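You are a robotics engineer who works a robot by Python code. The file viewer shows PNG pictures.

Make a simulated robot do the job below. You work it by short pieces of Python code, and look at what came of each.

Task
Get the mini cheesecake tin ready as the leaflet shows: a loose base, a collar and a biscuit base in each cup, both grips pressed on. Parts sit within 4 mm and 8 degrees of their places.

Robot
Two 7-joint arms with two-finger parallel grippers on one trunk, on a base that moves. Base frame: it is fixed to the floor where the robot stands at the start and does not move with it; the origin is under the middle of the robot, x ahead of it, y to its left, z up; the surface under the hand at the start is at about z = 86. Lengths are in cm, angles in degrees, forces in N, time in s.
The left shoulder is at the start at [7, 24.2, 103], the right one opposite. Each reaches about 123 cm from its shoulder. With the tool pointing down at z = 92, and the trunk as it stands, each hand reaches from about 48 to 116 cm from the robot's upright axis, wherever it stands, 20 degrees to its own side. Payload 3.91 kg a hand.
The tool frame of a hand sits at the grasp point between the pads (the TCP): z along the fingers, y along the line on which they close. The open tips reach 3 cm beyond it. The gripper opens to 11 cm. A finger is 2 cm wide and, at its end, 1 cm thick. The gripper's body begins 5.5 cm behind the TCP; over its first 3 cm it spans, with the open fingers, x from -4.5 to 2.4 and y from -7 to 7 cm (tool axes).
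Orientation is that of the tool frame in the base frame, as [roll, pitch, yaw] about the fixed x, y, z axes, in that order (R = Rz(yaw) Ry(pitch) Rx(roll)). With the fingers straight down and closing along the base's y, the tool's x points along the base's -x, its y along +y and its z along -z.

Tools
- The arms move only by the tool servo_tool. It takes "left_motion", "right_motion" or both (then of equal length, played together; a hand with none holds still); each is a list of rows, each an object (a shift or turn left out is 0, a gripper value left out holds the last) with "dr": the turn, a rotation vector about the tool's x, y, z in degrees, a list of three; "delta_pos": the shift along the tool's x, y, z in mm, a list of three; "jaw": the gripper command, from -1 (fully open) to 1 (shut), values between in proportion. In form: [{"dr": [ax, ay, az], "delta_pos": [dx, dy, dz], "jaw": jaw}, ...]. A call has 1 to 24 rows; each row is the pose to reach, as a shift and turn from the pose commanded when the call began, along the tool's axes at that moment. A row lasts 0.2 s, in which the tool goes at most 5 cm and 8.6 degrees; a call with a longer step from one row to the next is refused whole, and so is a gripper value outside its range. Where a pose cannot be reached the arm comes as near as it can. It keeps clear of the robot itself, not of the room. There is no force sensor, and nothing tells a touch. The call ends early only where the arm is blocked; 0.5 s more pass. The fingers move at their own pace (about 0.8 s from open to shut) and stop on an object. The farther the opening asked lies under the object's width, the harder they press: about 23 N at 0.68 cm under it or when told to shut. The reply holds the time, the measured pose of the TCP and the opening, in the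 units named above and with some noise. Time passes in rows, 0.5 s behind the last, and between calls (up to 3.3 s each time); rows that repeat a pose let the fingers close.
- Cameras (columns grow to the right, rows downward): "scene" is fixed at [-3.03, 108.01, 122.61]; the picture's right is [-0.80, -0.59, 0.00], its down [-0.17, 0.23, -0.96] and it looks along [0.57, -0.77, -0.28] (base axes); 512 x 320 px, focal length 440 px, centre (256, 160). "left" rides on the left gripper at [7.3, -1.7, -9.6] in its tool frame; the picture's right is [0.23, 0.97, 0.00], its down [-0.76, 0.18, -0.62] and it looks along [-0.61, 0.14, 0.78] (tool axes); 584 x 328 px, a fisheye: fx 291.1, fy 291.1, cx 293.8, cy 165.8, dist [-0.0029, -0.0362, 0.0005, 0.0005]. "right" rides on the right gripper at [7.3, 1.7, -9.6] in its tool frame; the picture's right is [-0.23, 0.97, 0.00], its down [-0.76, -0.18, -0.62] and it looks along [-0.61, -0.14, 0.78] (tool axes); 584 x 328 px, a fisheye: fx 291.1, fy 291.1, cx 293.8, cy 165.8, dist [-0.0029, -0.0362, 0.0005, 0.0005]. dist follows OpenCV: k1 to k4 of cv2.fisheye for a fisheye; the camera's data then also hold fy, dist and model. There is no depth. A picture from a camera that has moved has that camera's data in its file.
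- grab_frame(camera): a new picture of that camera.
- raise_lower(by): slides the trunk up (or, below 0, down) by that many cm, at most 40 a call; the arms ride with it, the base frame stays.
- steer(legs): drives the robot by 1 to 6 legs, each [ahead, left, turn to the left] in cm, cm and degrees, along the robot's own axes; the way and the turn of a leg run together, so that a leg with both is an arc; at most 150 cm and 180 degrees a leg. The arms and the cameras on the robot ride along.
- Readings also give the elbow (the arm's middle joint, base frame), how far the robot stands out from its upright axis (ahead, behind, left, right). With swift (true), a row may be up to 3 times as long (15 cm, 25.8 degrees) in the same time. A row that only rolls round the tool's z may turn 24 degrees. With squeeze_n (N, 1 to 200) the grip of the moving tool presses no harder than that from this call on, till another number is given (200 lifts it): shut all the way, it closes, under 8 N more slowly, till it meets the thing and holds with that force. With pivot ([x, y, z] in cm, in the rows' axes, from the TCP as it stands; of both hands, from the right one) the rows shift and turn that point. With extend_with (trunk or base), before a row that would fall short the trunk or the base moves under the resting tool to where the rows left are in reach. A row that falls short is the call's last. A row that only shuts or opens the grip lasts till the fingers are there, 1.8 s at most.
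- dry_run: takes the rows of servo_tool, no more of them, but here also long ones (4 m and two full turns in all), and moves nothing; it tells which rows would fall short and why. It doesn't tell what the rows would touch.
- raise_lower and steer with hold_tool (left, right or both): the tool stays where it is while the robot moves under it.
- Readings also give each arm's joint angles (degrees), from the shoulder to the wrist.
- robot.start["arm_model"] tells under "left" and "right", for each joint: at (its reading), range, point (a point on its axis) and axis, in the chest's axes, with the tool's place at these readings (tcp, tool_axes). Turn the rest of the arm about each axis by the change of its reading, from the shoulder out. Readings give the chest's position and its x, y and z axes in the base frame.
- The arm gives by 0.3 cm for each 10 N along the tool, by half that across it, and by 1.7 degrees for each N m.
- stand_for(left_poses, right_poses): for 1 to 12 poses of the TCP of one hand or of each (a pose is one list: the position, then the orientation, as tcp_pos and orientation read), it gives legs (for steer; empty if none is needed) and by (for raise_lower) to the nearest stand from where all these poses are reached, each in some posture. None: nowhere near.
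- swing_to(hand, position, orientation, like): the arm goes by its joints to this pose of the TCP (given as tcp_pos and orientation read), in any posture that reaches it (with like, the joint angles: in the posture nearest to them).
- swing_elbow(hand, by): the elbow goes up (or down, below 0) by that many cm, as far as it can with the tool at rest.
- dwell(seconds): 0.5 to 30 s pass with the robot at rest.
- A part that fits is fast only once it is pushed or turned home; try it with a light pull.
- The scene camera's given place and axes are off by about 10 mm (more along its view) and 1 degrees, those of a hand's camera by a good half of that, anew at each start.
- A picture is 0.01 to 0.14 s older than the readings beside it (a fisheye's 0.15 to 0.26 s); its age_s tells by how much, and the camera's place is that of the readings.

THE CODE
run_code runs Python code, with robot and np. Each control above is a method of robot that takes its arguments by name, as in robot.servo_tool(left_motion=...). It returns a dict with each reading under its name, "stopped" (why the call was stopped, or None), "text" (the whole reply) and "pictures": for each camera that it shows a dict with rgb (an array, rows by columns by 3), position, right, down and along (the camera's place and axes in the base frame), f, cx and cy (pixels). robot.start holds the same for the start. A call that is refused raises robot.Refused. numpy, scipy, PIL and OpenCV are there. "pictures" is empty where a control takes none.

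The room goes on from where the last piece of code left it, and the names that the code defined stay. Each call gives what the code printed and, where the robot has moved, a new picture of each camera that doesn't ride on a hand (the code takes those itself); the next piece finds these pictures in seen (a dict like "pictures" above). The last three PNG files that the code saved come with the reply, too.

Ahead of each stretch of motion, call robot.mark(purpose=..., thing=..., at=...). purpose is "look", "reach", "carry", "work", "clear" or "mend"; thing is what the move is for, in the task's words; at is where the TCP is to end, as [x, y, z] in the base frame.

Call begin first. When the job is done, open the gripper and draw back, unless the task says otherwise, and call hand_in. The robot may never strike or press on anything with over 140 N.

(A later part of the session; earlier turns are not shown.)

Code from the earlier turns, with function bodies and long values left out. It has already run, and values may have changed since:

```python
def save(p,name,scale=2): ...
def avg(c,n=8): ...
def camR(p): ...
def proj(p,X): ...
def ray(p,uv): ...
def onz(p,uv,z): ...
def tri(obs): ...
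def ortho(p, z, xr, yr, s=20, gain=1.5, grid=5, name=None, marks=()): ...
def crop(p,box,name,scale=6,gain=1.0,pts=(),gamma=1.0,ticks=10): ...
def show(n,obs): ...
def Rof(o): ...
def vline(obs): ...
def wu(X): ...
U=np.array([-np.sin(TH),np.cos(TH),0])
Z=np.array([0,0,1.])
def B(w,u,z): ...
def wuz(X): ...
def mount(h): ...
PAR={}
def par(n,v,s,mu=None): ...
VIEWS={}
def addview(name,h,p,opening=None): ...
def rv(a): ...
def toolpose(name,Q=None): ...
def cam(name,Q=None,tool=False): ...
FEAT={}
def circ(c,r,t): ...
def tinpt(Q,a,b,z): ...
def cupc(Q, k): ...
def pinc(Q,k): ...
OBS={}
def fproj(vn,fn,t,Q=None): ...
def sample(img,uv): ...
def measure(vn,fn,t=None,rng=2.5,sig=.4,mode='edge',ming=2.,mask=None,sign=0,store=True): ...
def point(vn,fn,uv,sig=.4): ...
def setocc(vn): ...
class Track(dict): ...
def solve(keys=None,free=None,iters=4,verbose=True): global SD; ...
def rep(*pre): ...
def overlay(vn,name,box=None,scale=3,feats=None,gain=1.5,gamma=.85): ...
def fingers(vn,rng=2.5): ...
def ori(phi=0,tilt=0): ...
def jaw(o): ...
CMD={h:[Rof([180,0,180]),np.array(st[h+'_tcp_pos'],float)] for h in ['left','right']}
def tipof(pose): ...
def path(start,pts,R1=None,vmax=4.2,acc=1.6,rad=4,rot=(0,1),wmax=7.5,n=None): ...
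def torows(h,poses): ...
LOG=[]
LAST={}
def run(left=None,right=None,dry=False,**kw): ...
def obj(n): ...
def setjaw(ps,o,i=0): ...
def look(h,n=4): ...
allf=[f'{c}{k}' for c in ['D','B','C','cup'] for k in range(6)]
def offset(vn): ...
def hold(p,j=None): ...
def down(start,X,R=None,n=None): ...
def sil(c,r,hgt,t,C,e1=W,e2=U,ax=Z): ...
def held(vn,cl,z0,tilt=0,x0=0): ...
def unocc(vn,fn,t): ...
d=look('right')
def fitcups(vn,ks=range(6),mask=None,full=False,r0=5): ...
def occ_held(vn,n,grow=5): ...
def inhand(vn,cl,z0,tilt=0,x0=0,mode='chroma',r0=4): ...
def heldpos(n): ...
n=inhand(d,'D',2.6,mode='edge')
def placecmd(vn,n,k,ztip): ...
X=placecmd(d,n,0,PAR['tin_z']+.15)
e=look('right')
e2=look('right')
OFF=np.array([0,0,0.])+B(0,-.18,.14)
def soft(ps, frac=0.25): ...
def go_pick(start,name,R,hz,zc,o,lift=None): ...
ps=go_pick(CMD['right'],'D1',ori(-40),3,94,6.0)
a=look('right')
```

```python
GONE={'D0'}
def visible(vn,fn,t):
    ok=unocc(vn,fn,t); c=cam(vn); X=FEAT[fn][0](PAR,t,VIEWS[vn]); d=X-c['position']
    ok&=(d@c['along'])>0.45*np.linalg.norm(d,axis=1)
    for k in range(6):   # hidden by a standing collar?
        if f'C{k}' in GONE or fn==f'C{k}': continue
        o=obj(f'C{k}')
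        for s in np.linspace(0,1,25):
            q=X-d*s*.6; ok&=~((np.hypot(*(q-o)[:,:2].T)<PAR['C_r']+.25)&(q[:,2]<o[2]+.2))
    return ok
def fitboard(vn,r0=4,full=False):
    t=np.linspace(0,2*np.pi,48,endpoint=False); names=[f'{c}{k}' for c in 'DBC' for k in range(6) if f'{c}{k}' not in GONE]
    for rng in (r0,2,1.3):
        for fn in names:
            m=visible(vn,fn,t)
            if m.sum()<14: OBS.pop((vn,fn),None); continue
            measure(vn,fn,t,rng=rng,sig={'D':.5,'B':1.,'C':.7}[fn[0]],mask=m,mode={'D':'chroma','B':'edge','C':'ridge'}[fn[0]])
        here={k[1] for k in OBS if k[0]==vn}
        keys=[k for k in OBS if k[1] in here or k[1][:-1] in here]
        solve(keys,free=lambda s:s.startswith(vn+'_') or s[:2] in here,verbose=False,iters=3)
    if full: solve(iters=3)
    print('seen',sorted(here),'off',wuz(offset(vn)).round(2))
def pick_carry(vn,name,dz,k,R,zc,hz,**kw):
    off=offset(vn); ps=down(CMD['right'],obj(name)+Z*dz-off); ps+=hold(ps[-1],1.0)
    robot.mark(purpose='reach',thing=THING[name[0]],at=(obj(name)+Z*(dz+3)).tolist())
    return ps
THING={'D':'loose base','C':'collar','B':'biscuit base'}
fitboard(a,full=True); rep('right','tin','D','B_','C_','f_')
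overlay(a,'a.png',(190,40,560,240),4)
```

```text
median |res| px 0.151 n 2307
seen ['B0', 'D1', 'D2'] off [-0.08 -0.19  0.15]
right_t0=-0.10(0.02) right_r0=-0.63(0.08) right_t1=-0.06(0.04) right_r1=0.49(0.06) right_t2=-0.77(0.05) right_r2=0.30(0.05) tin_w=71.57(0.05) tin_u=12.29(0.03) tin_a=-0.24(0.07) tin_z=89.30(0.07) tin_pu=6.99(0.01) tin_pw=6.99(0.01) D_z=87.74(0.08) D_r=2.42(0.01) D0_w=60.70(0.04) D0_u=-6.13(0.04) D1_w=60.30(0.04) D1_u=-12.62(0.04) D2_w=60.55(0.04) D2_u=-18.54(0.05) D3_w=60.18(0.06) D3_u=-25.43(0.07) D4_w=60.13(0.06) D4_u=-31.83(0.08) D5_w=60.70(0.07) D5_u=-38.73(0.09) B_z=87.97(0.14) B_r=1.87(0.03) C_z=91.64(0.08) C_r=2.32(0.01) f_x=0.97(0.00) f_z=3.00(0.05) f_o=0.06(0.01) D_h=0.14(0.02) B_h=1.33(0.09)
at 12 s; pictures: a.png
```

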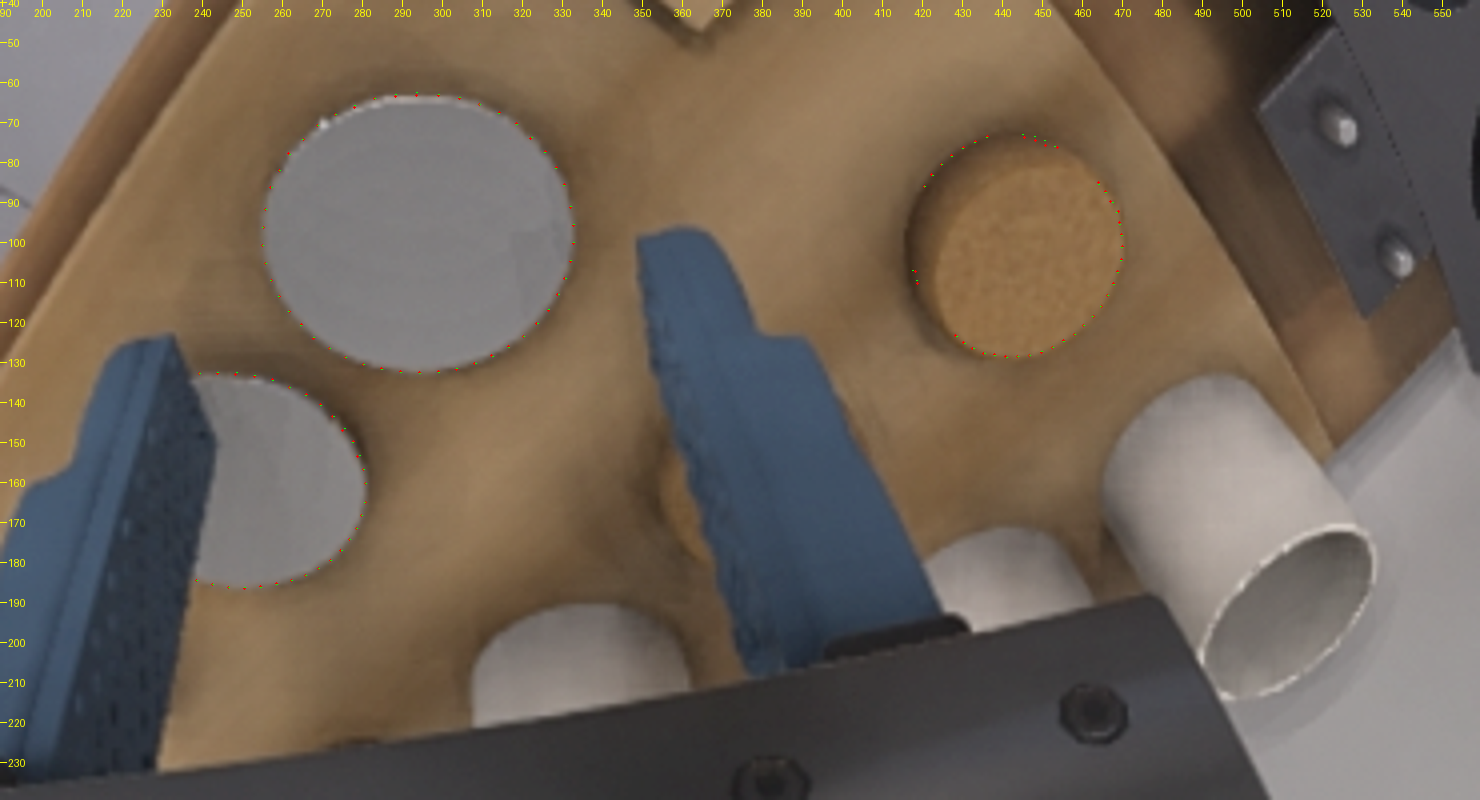

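```python
def grasp_from_hover(vn,name,dz,n=8):
    off=offset(vn); ps=down(CMD['right'],obj(name)+Z*dz-off); ps+=hold(ps[-1],1.0)
    run(right=ps,squeeze_n=n); GONE.add(name)
def carry(name,k,R,zc,hz,ztcp,via=None,rot=(.12,.9)):
    cup=cupc(PAR,k); t0=tipof(CMD['right']); X=cup-OFF
    pts=[np.array([t0[0],t0[1],zc])]+(via or [])+[np.array([X[0],X[1],zc]),X+Z*hz]
    ps=path(CMD['right'],pts,R,rot=rot,vmax=4)
    robot.mark(purpose='carry',thing=THING[name[0]],at=(cup+Z*ztcp).tolist())
    run(right=soft(ps))
grasp_from_hover(a,'D1',-.45)
carry('D1',1,ori(0),93.5,2,3.15)
d=look('right'); n=inhand(d,'D',2.6,mode='edge'); fitcups(d,full=True); rep('tin',n)
R,t=toolpose(d); print('disc minus cup',wuz(t+R@heldpos(n)-cupc(PAR,1)).round(2),'off',wuz(offset(d)).round(2))
overlay(d,'a.png',(100,0,584,240),3)
S1=avg('scene'); c=cam('S0'); Rt,tt=toolpose(d)
pts=[proj(c,tt+Rt@np.array([x,0,z])) for x in (-4.5,-6) for z in np.arange(-25,-4,1)]+[proj(c,tt+Rt@np.array([-4.5,y,-5.5])) for y in np.arange(-7,7.1,1)]
crop(S1,(170,40,310,200),'b.png',8,gain=1.7,pts=pts)
l=avg('left'); crop(l,(100,60,330,260),'c.png',5,gain=1.5)
```

```text
right rows 5 tip [ 60.37 -12.44  87.14] err [-0.12 -0.12  0.12] [-0.09  0.21 -0.1 ] open 4.72 q [102.1, 27.5, -95.4, 116.7, -80.5, 85.5, -66.9] elbow [55.57, -46.09, 113.48]
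right rows 12 tip [68.08 12.48 91.16] err [-0.17 -0.04  0.14] [-0.1 -0.2 -0. ] open 4.72 q [101.7, -0.2, -90.3, 92.7, -79.0, 89.1, -102.8] elbow [59.85, -20.34, 113.83]
R8 cam-tool minus cmd [-0.14 -0.09  0.06] [-0.3  -0.21  0.11] minus reading [ 0.03 -0.05 -0.08]
HR8_x=-0.08(0.02) HR8_y=-0.02(0.01) HR8_z=2.60(0.03) HR8_a=0.05(0.34) HR8_b=-0.06(0.40)
median |res| px 0.149 n 2515
tin_w=71.54(0.04) tin_u=12.28(0.03) tin_a=-0.20(0.07) tin_z=89.27(0.07) tin_pu=6.99(0.01) tin_pw=6.99(0.01) HR8_x=-0.09(0.03) HR8_y=-0.02(0.01) HR8_z=2.60(0.07) HR8_a=0.06(0.34) HR8_b=-0.08(0.41)
disc minus cup [0.1  0.08 2.46] off [-0.01 -0.09  0.16]
at 18 s; pictures: scene, a.png, b.png, c.png
```

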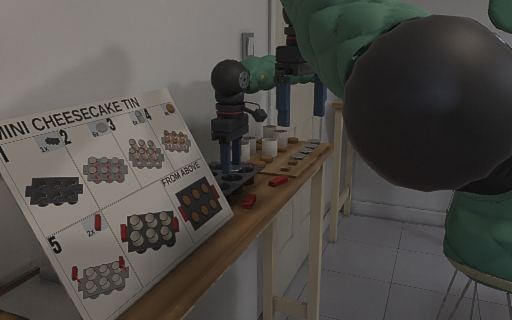

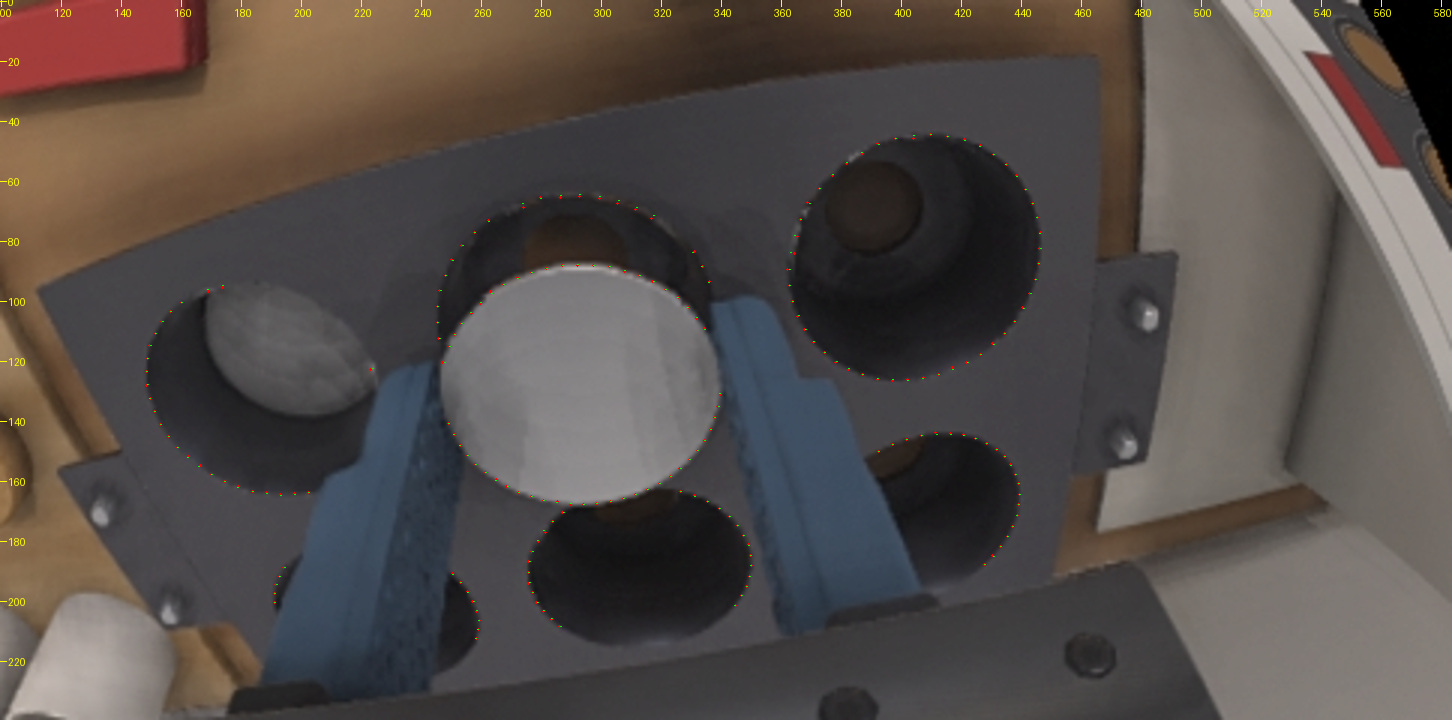

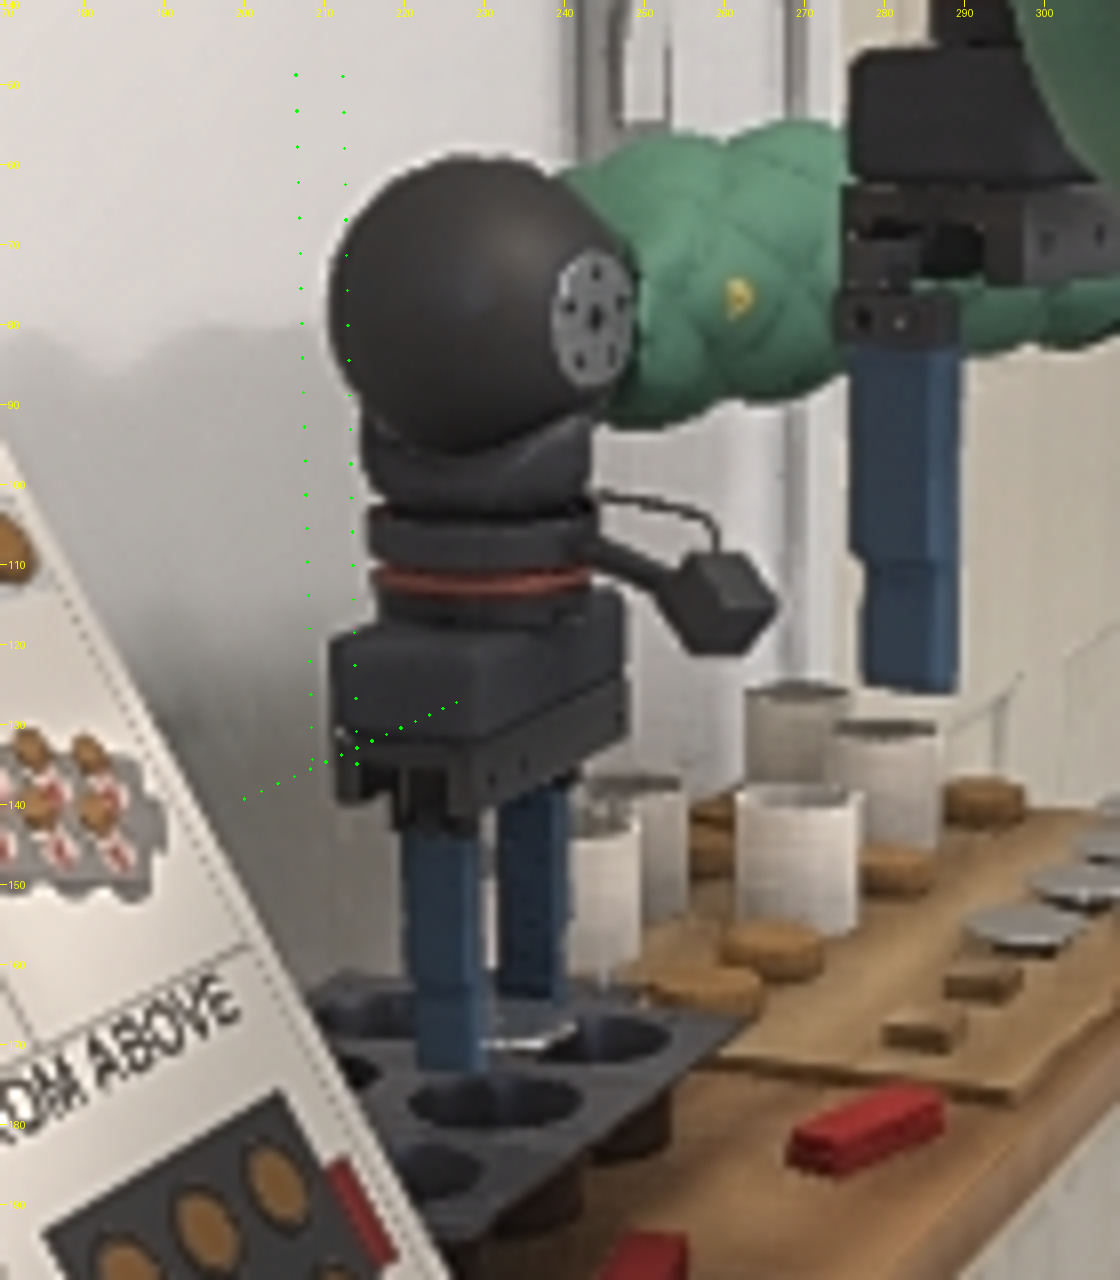

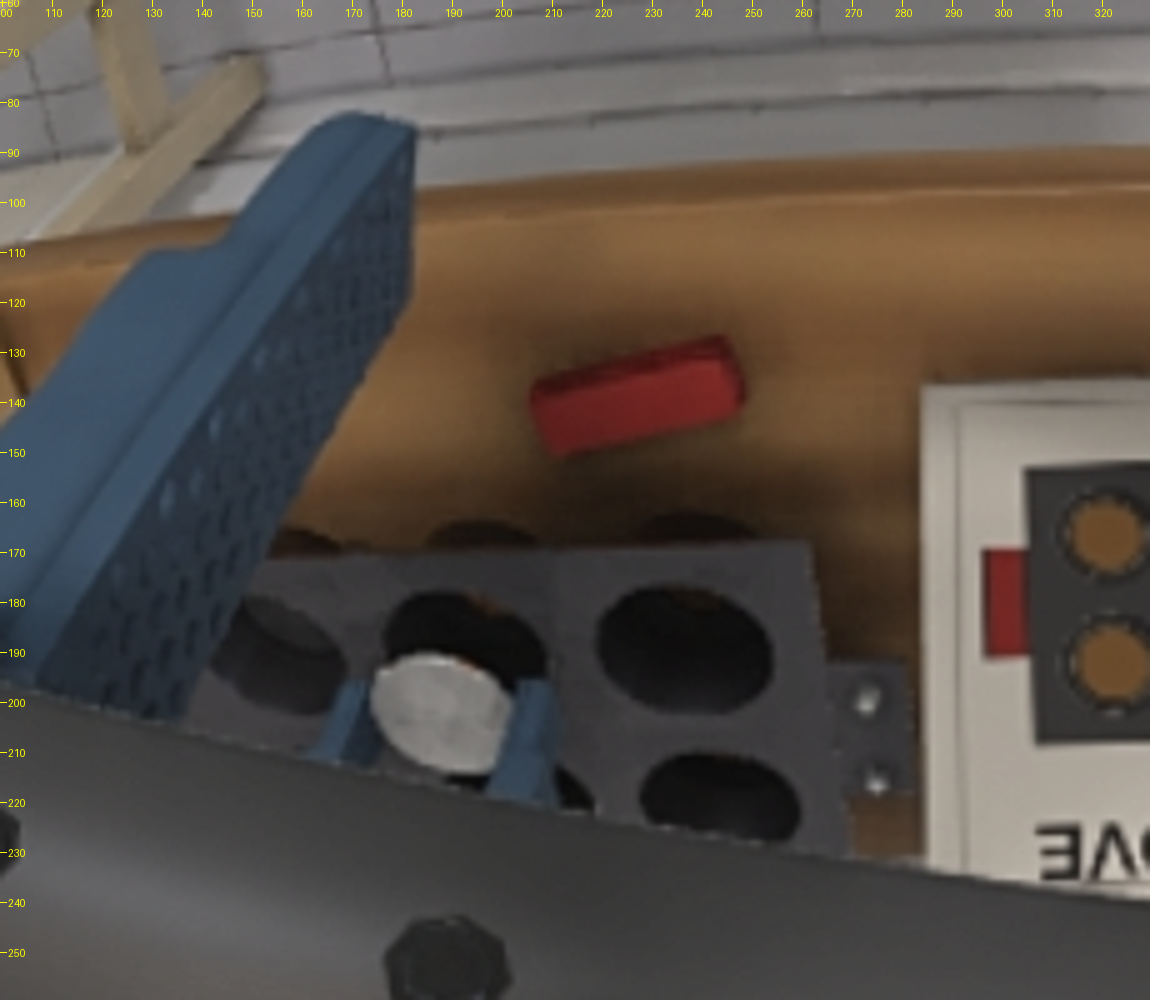

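```python
def release(vn,n,k,ztip,o):
    X=placecmd(vn,n,k,ztip); ps=down(CMD['right'],X); ps+=hold(ps[-1])+hold(ps[-1],jaw(o)); run(right=ps)
release(d,n,1,PAR['tin_z']+.15,6.0)
cL0,cL2,cS=cam('L0'),cam('L2'),cam('S0')
for nme,ob in [('top',[(cL0,(281.6,195)),(cS,(166.3,88))]),('bottom',[(cL2,(283.7,136.3)),(cS,(233.5,215.5))])]:
    X,r=tri(ob); print(nme,wuz(X).round(2),r)
lt=tri([(cL0,(281.6,195)),(cS,(166.3,88))])[0]; lb=tri([(cL2,(283.7,136.3)),(cS,(233.5,215.5))])[0]
nn=np.cross(lt-lb,U); nn/=np.linalg.norm(nn)
for c,q in [(cL0,(281.5,10)),(cL0,(281,60)),(cL0,(281,100)),(cL0,(281,150)),(cL2,(284,180)),(cL2,(284.5,230))]:
    dd=ray(c,q); print(wuz(c['position']+dd*((lb-c['position'])@nn)/(dd@nn)).round(2))
# wall: table's back edge and tin
for q in [(281,103.5),(240,106.5),(185,110),(110,118.5),(17,136)]: print('back edge',wuz(onz(cL0,np.array(q,float),86.1)).round(2))
# width of the gripper's rail from its corners in the hand camera
ct=cam('R8',tool=True)
for q in [(478,188),(508,242),(118,243),(101,291)]:
    dd=ray(ct,q); print('rail corner',(ct['position']+dd*(2.2-ct['position'][0])/dd[0]).round(2))
```

```text
correction [-0.1  -0.08 -1.9 ]
right rows 5 tip [67.97 12.4  89.26] err [-0.15 -0.09  0.15] [-0.3 -0.1 -0.1] open 5.97 q [100.6, 0.0, -91.2, 93.1, -79.9, 88.2, -102.6] elbow [60.41, -20.73, 113.07]
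top [ 76.05  26.79 112.  ] [array([-0.7, -1.6]), array([-0.5, -0.4])]
bottom [61.01 26.86 86.09] [array([0. , 0.2]), array([0.1, 0.1])]
[66.07 26.8  94.81]
[ 69.84  26.8  101.3 ]
[ 72.08  26.81 105.15]
[ 74.35  26.81 109.07]
[64.22 26.84 91.62]
[67.55 26.82 97.36]
back edge [81.92 25.39 86.1 ]
back edge [82.05 18.86 86.1 ]
back edge [81.89  9.43 86.1 ]
back edge [81.8  -6.62 86.1 ]
back edge [ 81.66 -43.6   86.1 ]
rail corner [ 2.2   5.51 -5.46]
rail corner [ 2.2   5.53 -7.32]
rail corner [ 2.2  -5.55 -5.41]
rail corner [ 2.2  -5.51 -7.32]
at 19 s; pictures: scene
```

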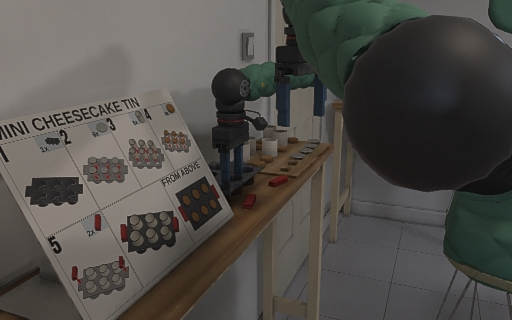

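```python
OFFP=B(-.07,-.17,.15); OFF=B(.04,-.09,.16)
def reach_grasp(name,R,dz,zc,o,n=8,via=None,rot=(.1,.8),rad=4):
    t0=tipof(CMD['right']); X=obj(name)-OFFP
    ps=path(CMD['right'],[[t0[0],t0[1],zc]]+(via or [])+[[X[0],X[1],zc],X+Z*dz],R,rot=rot,vmax=4.2,acc=1.4,rad=rad)
    ps=setjaw(ps,o,1); ps+=hold(ps[-1],1.0)
    robot.mark(purpose='reach',thing=THING[name[0]],at=(obj(name)+Z*dz-3*R[:,2]).tolist())
    run(right=ps,squeeze_n=n); GONE.add(name)
def check_disc(k,png='a.png'):
    d=look('right'); n=inhand(d,'D',2.6,mode='edge'); fitcups(d)
    R,t=toolpose(d); print('disc minus cup',wuz(t+R@heldpos(n)-cupc(PAR,k)).round(2),'off',wuz(offset(d)).round(2))
    overlay(d,png,(30,0,584,250),3); return d,n
reach_grasp('D2',ori(-40),-.45,94,6.0)
g=look('right'); overlay(g,'b.png',(100,0,584,240),3,feats=allf)
if 4.5<LAST['right_opening']<4.9:
    carry('D2',2,ori(0),93.5,2,3.15); d,n=check_disc(2)
```

```text
right rows 14 tip [ 60.61 -18.38  87.13] err [-0.17  0.28  0.28] [-0.09  0.21  0.  ] open 4.71 q [101.5, 33.3, -95.5, 117.7, -81.2, 86.3, -71.8] elbow [53.31, -50.95, 112.57]
R9 cam-tool minus cmd [-0.14 -0.02  0.3 ] [-0.06  0.32  0.09] minus reading [ 0.03 -0.3   0.01]
right rows 15 tip [68.03 19.38 91.11] err [-0.02 -0.04  0.02] [-0.2 -0.2 -0.1] open 4.71 q [101.8, -7.1, -90.1, 86.8, -78.9, 88.9, -101.7] elbow [58.93, -14.15, 113.87]
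R10 cam-tool minus cmd [ 0.09 -0.13  0.08] [-0.2  -0.16 -0.02] minus reading [ 0.1  -0.09  0.06]
HR10_x=-0.18(0.02) HR10_y=-0.01(0.01) HR10_z=2.64(0.03) HR10_a=-0.20(0.34) HR10_b=0.02(0.40)
disc minus cup [ 0.2  -0.23  2.34] off [ 0.07 -0.31  0.14]
at 27 s; pictures: scene, b.png, a.png
```

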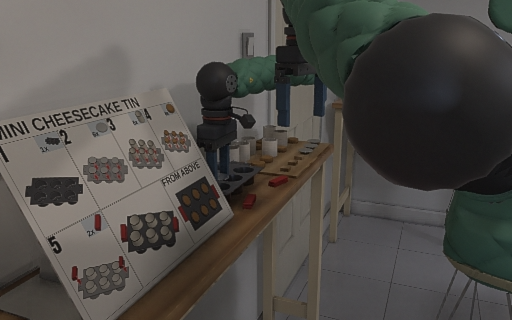

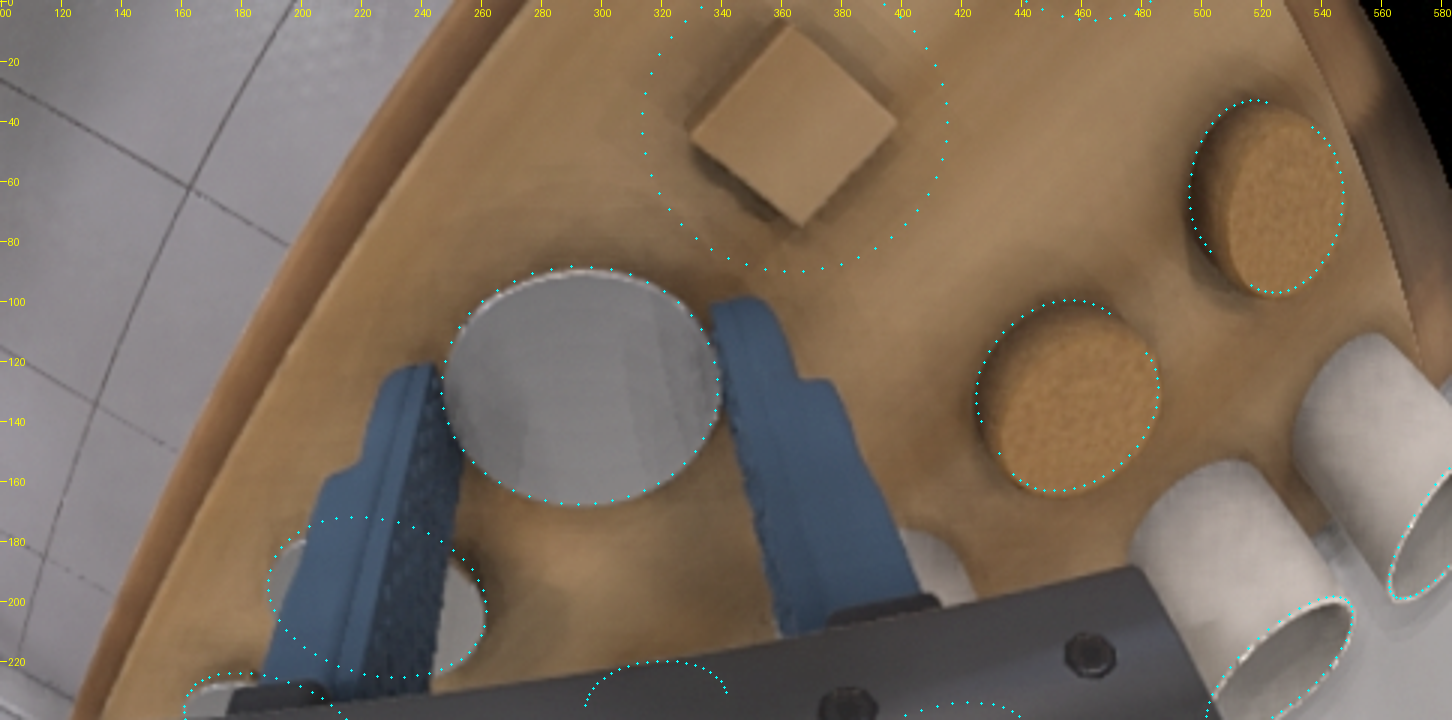

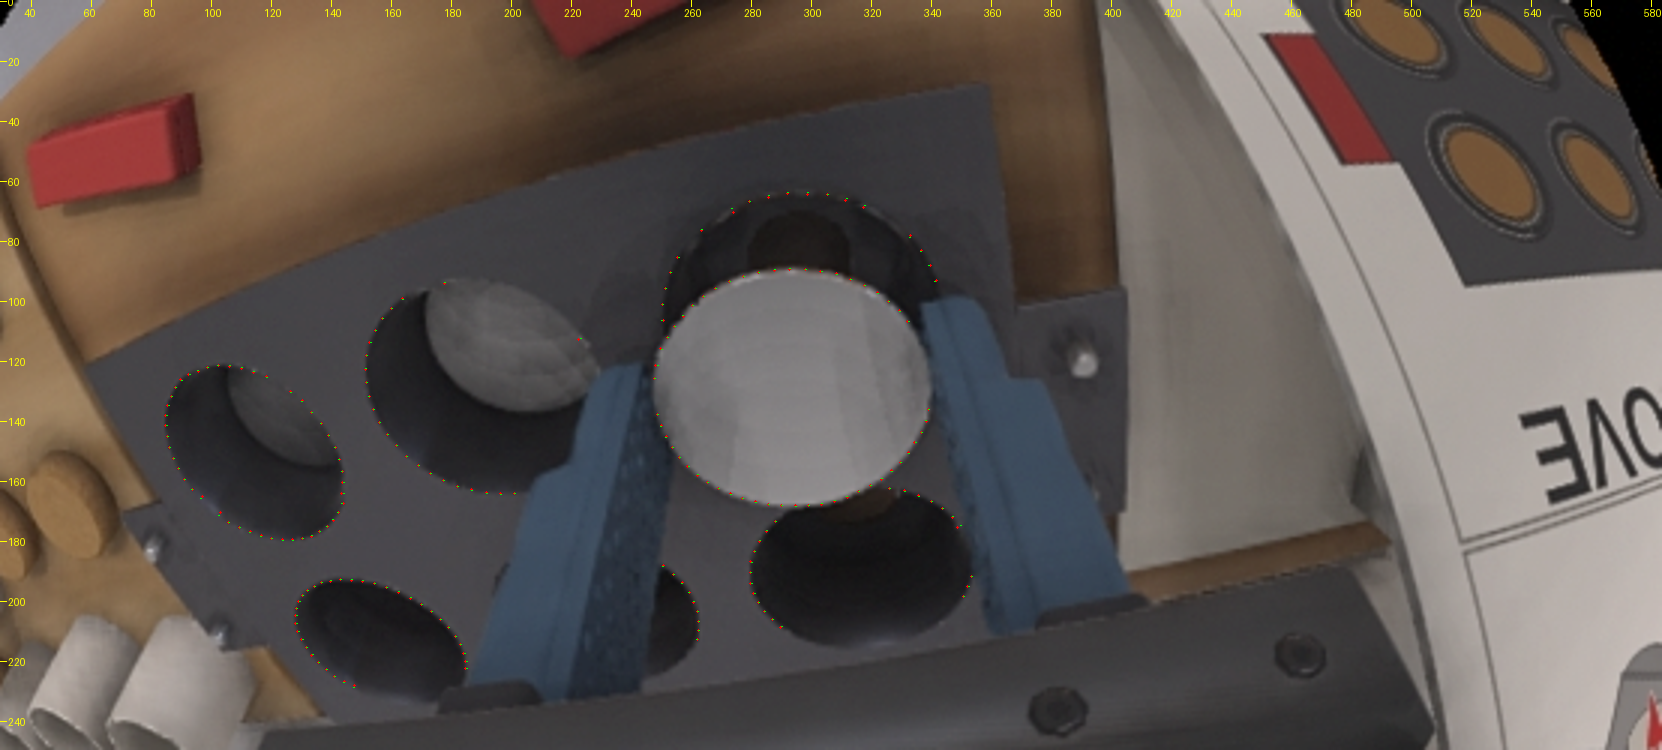

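```python
X=placecmd(d,n,2,PAR['tin_z']+.15)-U*.08; ps=down(CMD['right'],X); run(right=soft(ps))
d,n=check_disc(2)
```

```text
correction [-0.2   0.23 -1.83]
right rows 4 tip [67.82 19.53 89.28] err [ 0.07 -0.04  0.16] [-0.1 -0.2 -0.1] open 4.71 q [100.8, -7.2, -91.0, 87.2, -79.8, 88.0, -101.3] elbow [59.49, -13.8, 113.14]
R11 cam-tool minus cmd [ 0.04 -0.17  0.08] [-0.03 -0.2  -0.05] minus reading [-0.03 -0.14 -0.07]
HR11_x=-0.19(0.02) HR11_y=-0.01(0.01) HR11_z=2.64(0.03) HR11_a=-0.03(0.33) HR11_b=0.35(0.38)
disc minus cup [ 0.07 -0.03  0.5 ] off [ 0.13 -0.26  0.13]
at 28 s; pictures: scene, a.png
```

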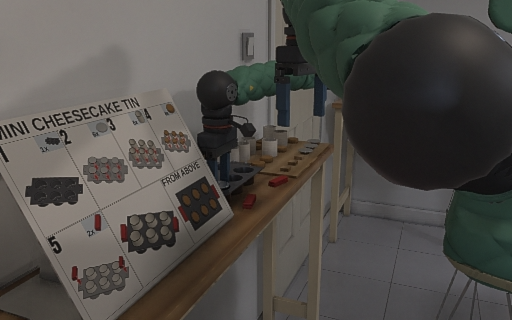

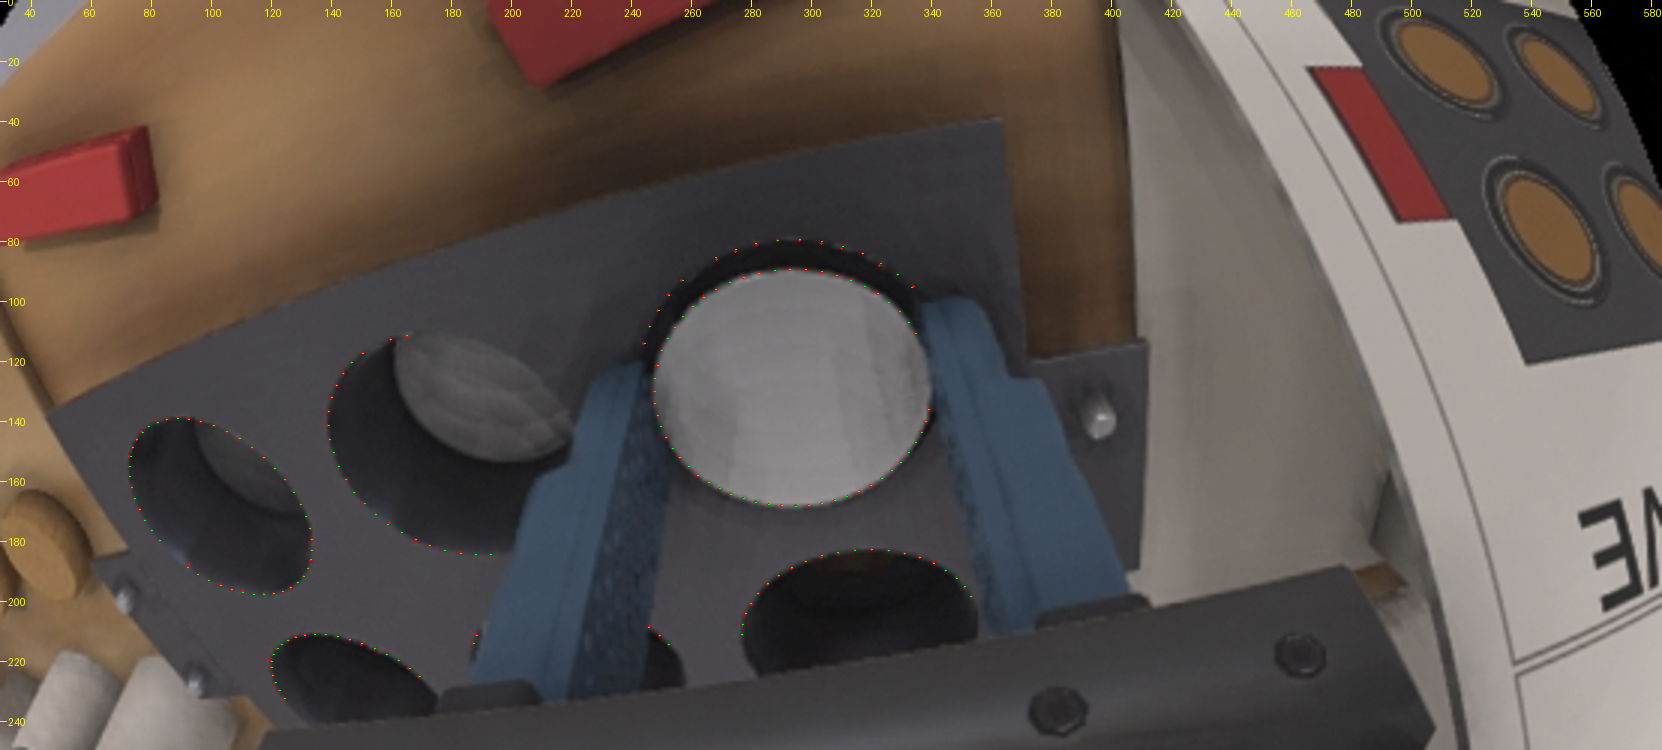

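```python
run(right=hold(CMD['right'],jaw(6.0)))
OFF=B(.06,-.18,.15); OFFP=B(-.1,-.1,.17)
reach_grasp('D3',ori(-40),-.45,94,6.0)
g=look('right'); overlay(g,'b.png',(100,0,584,240),3,feats=allf)
if 4.5<LAST['right_opening']<4.9:
    carry('D3',5,ori(0),93.5,2,3.15,rot=(.1,.7)); d,n=check_disc(5)
```

```text
right rows 1 tip [67.82 19.53 89.28] err [ 0.02 -0.03  0.21] [-0.1 -0.1 -0.1] open 5.98 q [100.8, -7.2, -91.0, 87.2, -79.7, 88.0, -101.3] elbow [59.51, -13.76, 112.89]
right rows 17 tip [ 60.27 -25.34  87.11] err [-0.11 -0.18  0.08] [-0.28 -0.02 -0.1 ] open 4.72 q [101.0, 40.5, -95.5, 118.7, -82.3, 87.6, -77.9] elbow [49.7, -56.38, 111.51]
R12 cam-tool minus cmd [-0.07 -0.29 -0.01] [-0.27  0.05  0.06] minus reading [ 0.04 -0.11 -0.1 ]
right rows 17 tip [75.   19.44 91.12] err [ 0.01 -0.05  0.02] [-0.2  0.1  0.1] open 4.72 q [100.8, -9.9, -90.4, 75.6, -79.5, 90.3, -110.1] elbow [58.6, -11.15, 112.93]
R13 cam-tool minus cmd [ 0.05 -0.13  0.06] [-0.26  0.02  0.13] minus reading [ 0.04 -0.08  0.04]
HR13_x=0.04(0.02) HR13_y=-0.01(0.01) HR13_z=2.48(0.03) HR13_a=-0.54(0.34) HR13_b=0.50(0.40)
disc minus cup [-0.11 -0.01  2.56] off [-0.01 -0.18  0.19]
at 38 s; pictures: scene, b.png, a.png
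```

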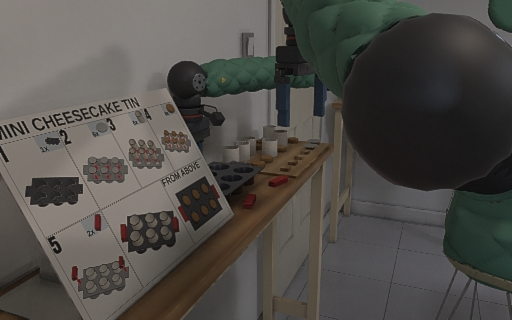

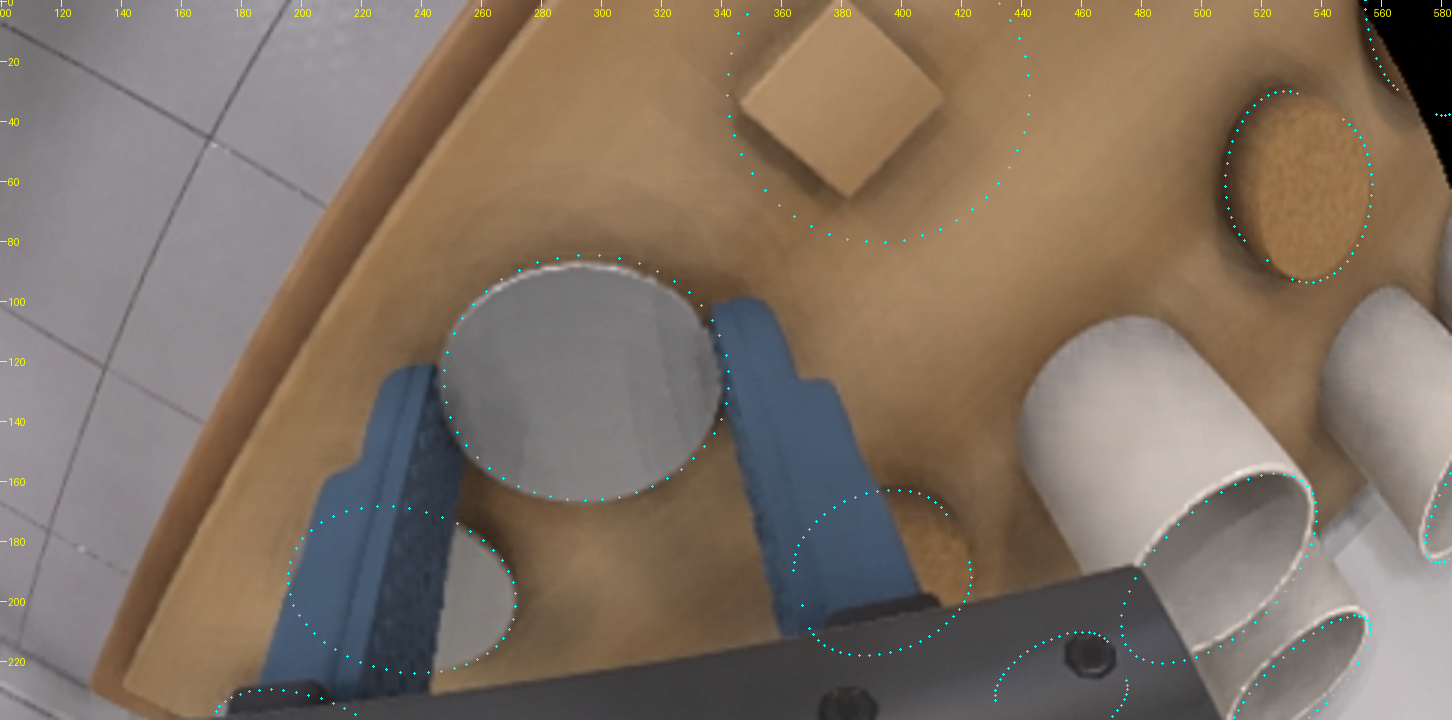

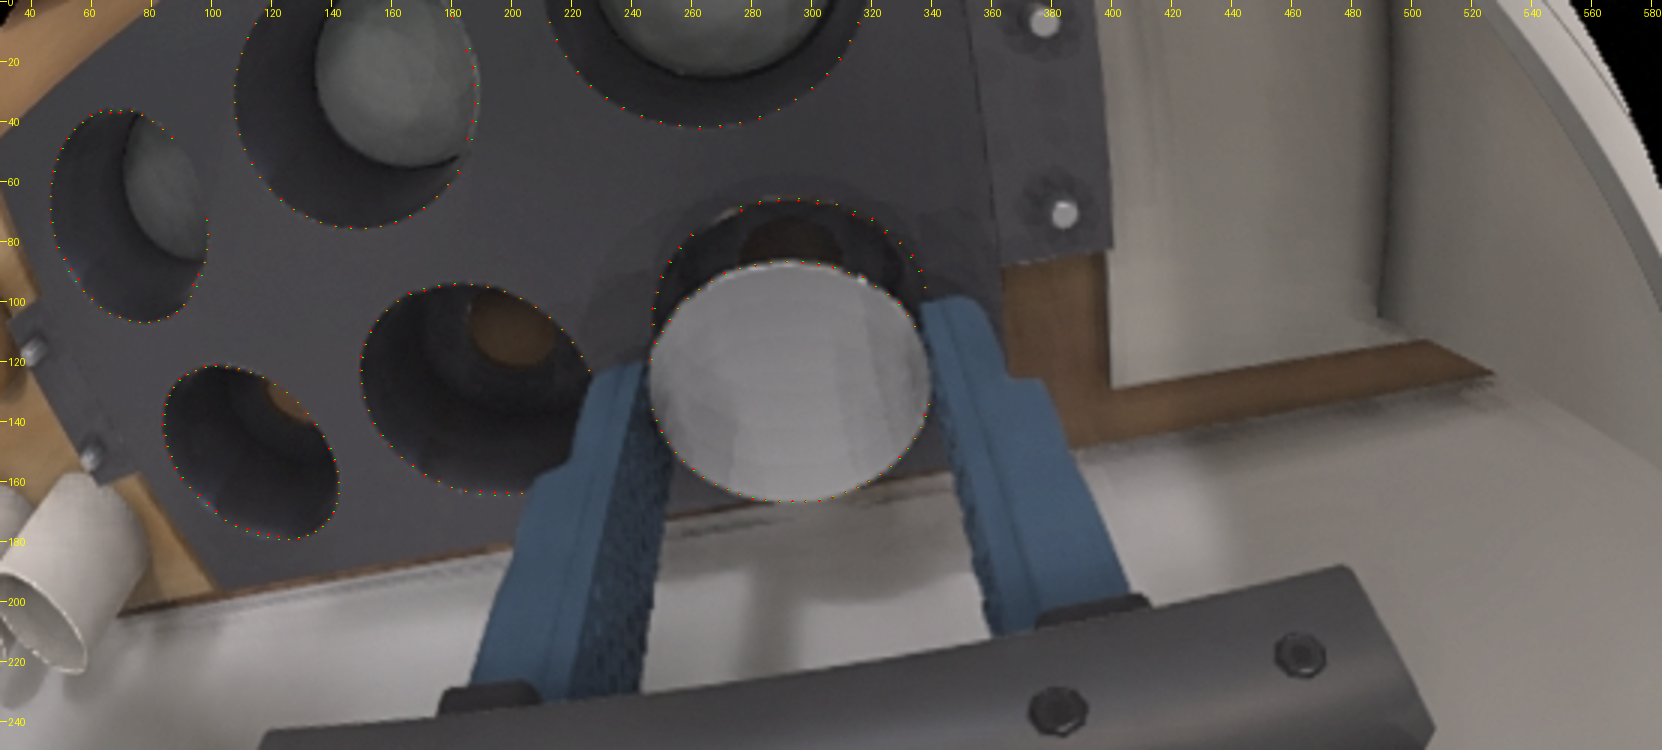

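```python
release(d,n,5,PAR['tin_z']+.15,6.0)
OFFP=B(-.08,-.15,.12)
reach_grasp('D4',ori(-40),-.45,94,6.0,rot=(.2,.8))
g=look('right'); overlay(g,'b.png',(100,0,584,240),2,feats=allf)
if 4.5<LAST['right_opening']<4.9:
    carry('D4',4,ori(0),93.5,2,3.15,rot=(.1,.7)); d,n=check_disc(4)
```

```text
correction [ 0.11  0.01 -1.89]
right rows 5 tip [75.11 19.46 89.23] err [-0.02  0.01  0.05] [-0.2  0.2  0.1] open 6.03 q [100.3, -10.0, -91.9, 75.8, -79.5, 88.9, -110.1] elbow [58.79, -11.31, 112.12]
right rows 19 tip [ 60.2  -31.69  87.16] err [-0.1   0.02  0.2 ] [-0.02  0.28  0.1 ] open 4.73 q [101.5, 46.2, -95.5, 118.1, -81.8, 88.7, -84.3] elbow [46.36, -60.82, 110.05]
R14 cam-tool minus cmd [-0.04  0.06  0.18] [-0.04  0.2   0.16] minus reading [ 0.06  0.03 -0.02]
right rows 17 tip [74.98 12.45 91.12] err [-0.17  0.01  0.19] [-0.2 -0.1 -0. ] open 4.73 q [101.1, -2.8, -90.9, 82.1, -79.3, 89.9, -110.7] elbow [59.88, -17.88, 113.03]
R15 cam-tool minus cmd [0.05 0.01 0.24] [-0.14 -0.1   0.08] minus reading [ 0.22 -0.    0.05]
HR15_x=-0.11(0.02) HR15_y=-0.03(0.01) HR15_z=2.62(0.03) HR15_a=-0.10(0.34) HR15_b=0.06(0.40)
disc minus cup [ 0.11 -0.04  2.47] off [ 0.06 -0.2   0.24]
at 48 s; pictures: scene, b.png, a.png
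```

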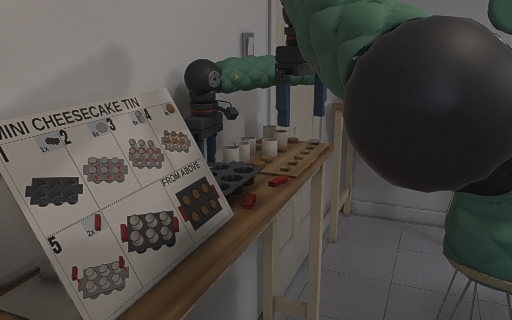

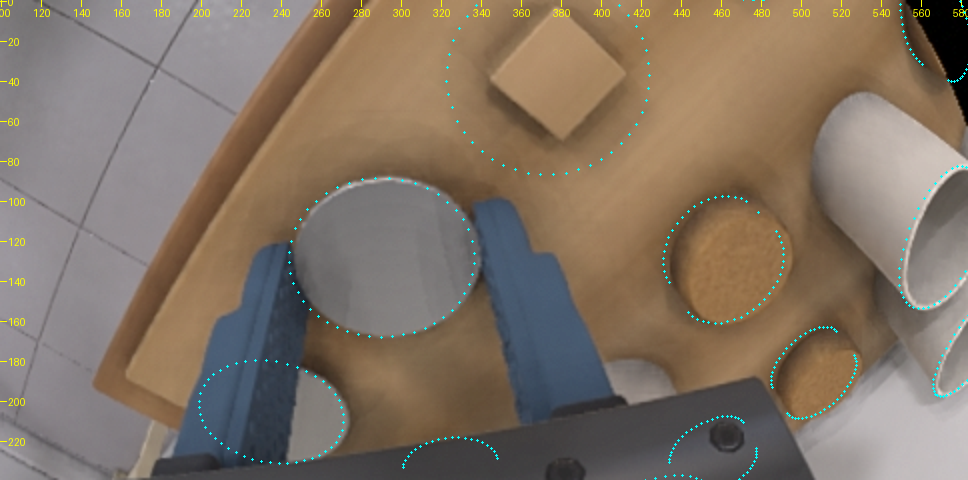

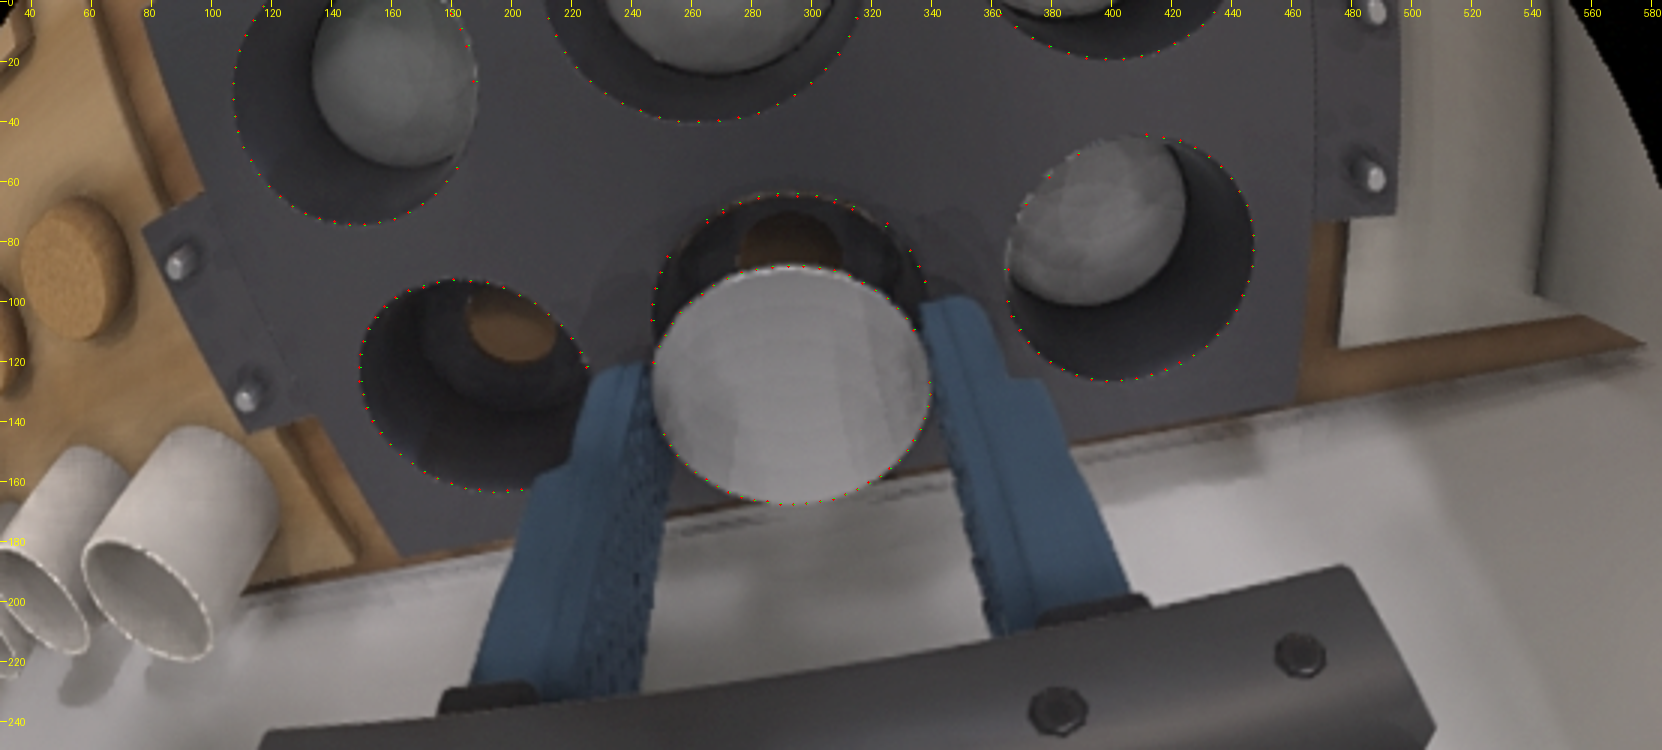

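```python
release(d,n,4,PAR['tin_z']+.15,6.0)
reach_grasp('D5',ori(-35),-.45,94,6.0,rot=(.2,.8))
g=look('right'); overlay(g,'b.png',(100,0,584,240),2,feats=allf)
if 4.5<LAST['right_opening']<4.9:
    carry('D5',3,ori(0),94,2,3.15,rot=(.1,.7)); d,n=check_disc(3)
```

```text
correction [-0.11  0.04 -1.94]
right rows 5 tip [74.86 12.49 89.18] err [-0.03 -0.04  0.17] [-0.   0.1  0.1] open 5.98 q [100.0, -2.8, -91.6, 82.5, -80.1, 89.0, -110.4] elbow [60.06, -17.84, 111.8]
right rows 19 tip [ 60.77 -38.6   87.16] err [-0.11 -0.02  0.1 ] [-0.11  0.2  -0.2 ] open 4.71 q [101.3, 51.6, -95.8, 115.8, -82.5, 89.7, -96.5] elbow [42.95, -64.14, 109.71]
R16 cam-tool minus cmd [-0.01 -0.08  0.21] [-0.    0.22 -0.15] minus reading [ 0.1  -0.07  0.1 ]
right rows 17 tip [74.95  5.46 91.12] err [-0.12  0.17  0.21] [-0.1 -0.1  0.1] open 4.71 q [100.8, 4.1, -91.2, 87.4, -79.7, 89.9, -112.4] elbow [60.23, -24.42, 113.09]
R17 cam-tool minus cmd [-0.07 -0.09  0.02] [-0.22 -0.07  0.19] minus reading [ 0.05 -0.26 -0.19]
HR17_x=-0.06(0.02) HR17_y=-0.01(0.01) HR17_z=2.56(0.04) HR17_a=-0.04(0.33) HR17_b=1.41(0.43)
disc minus cup [-0.02 -0.15  2.47] off [-0.01 -0.31  0.19]
at 59 s; pictures: scene, b.png, a.png
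```

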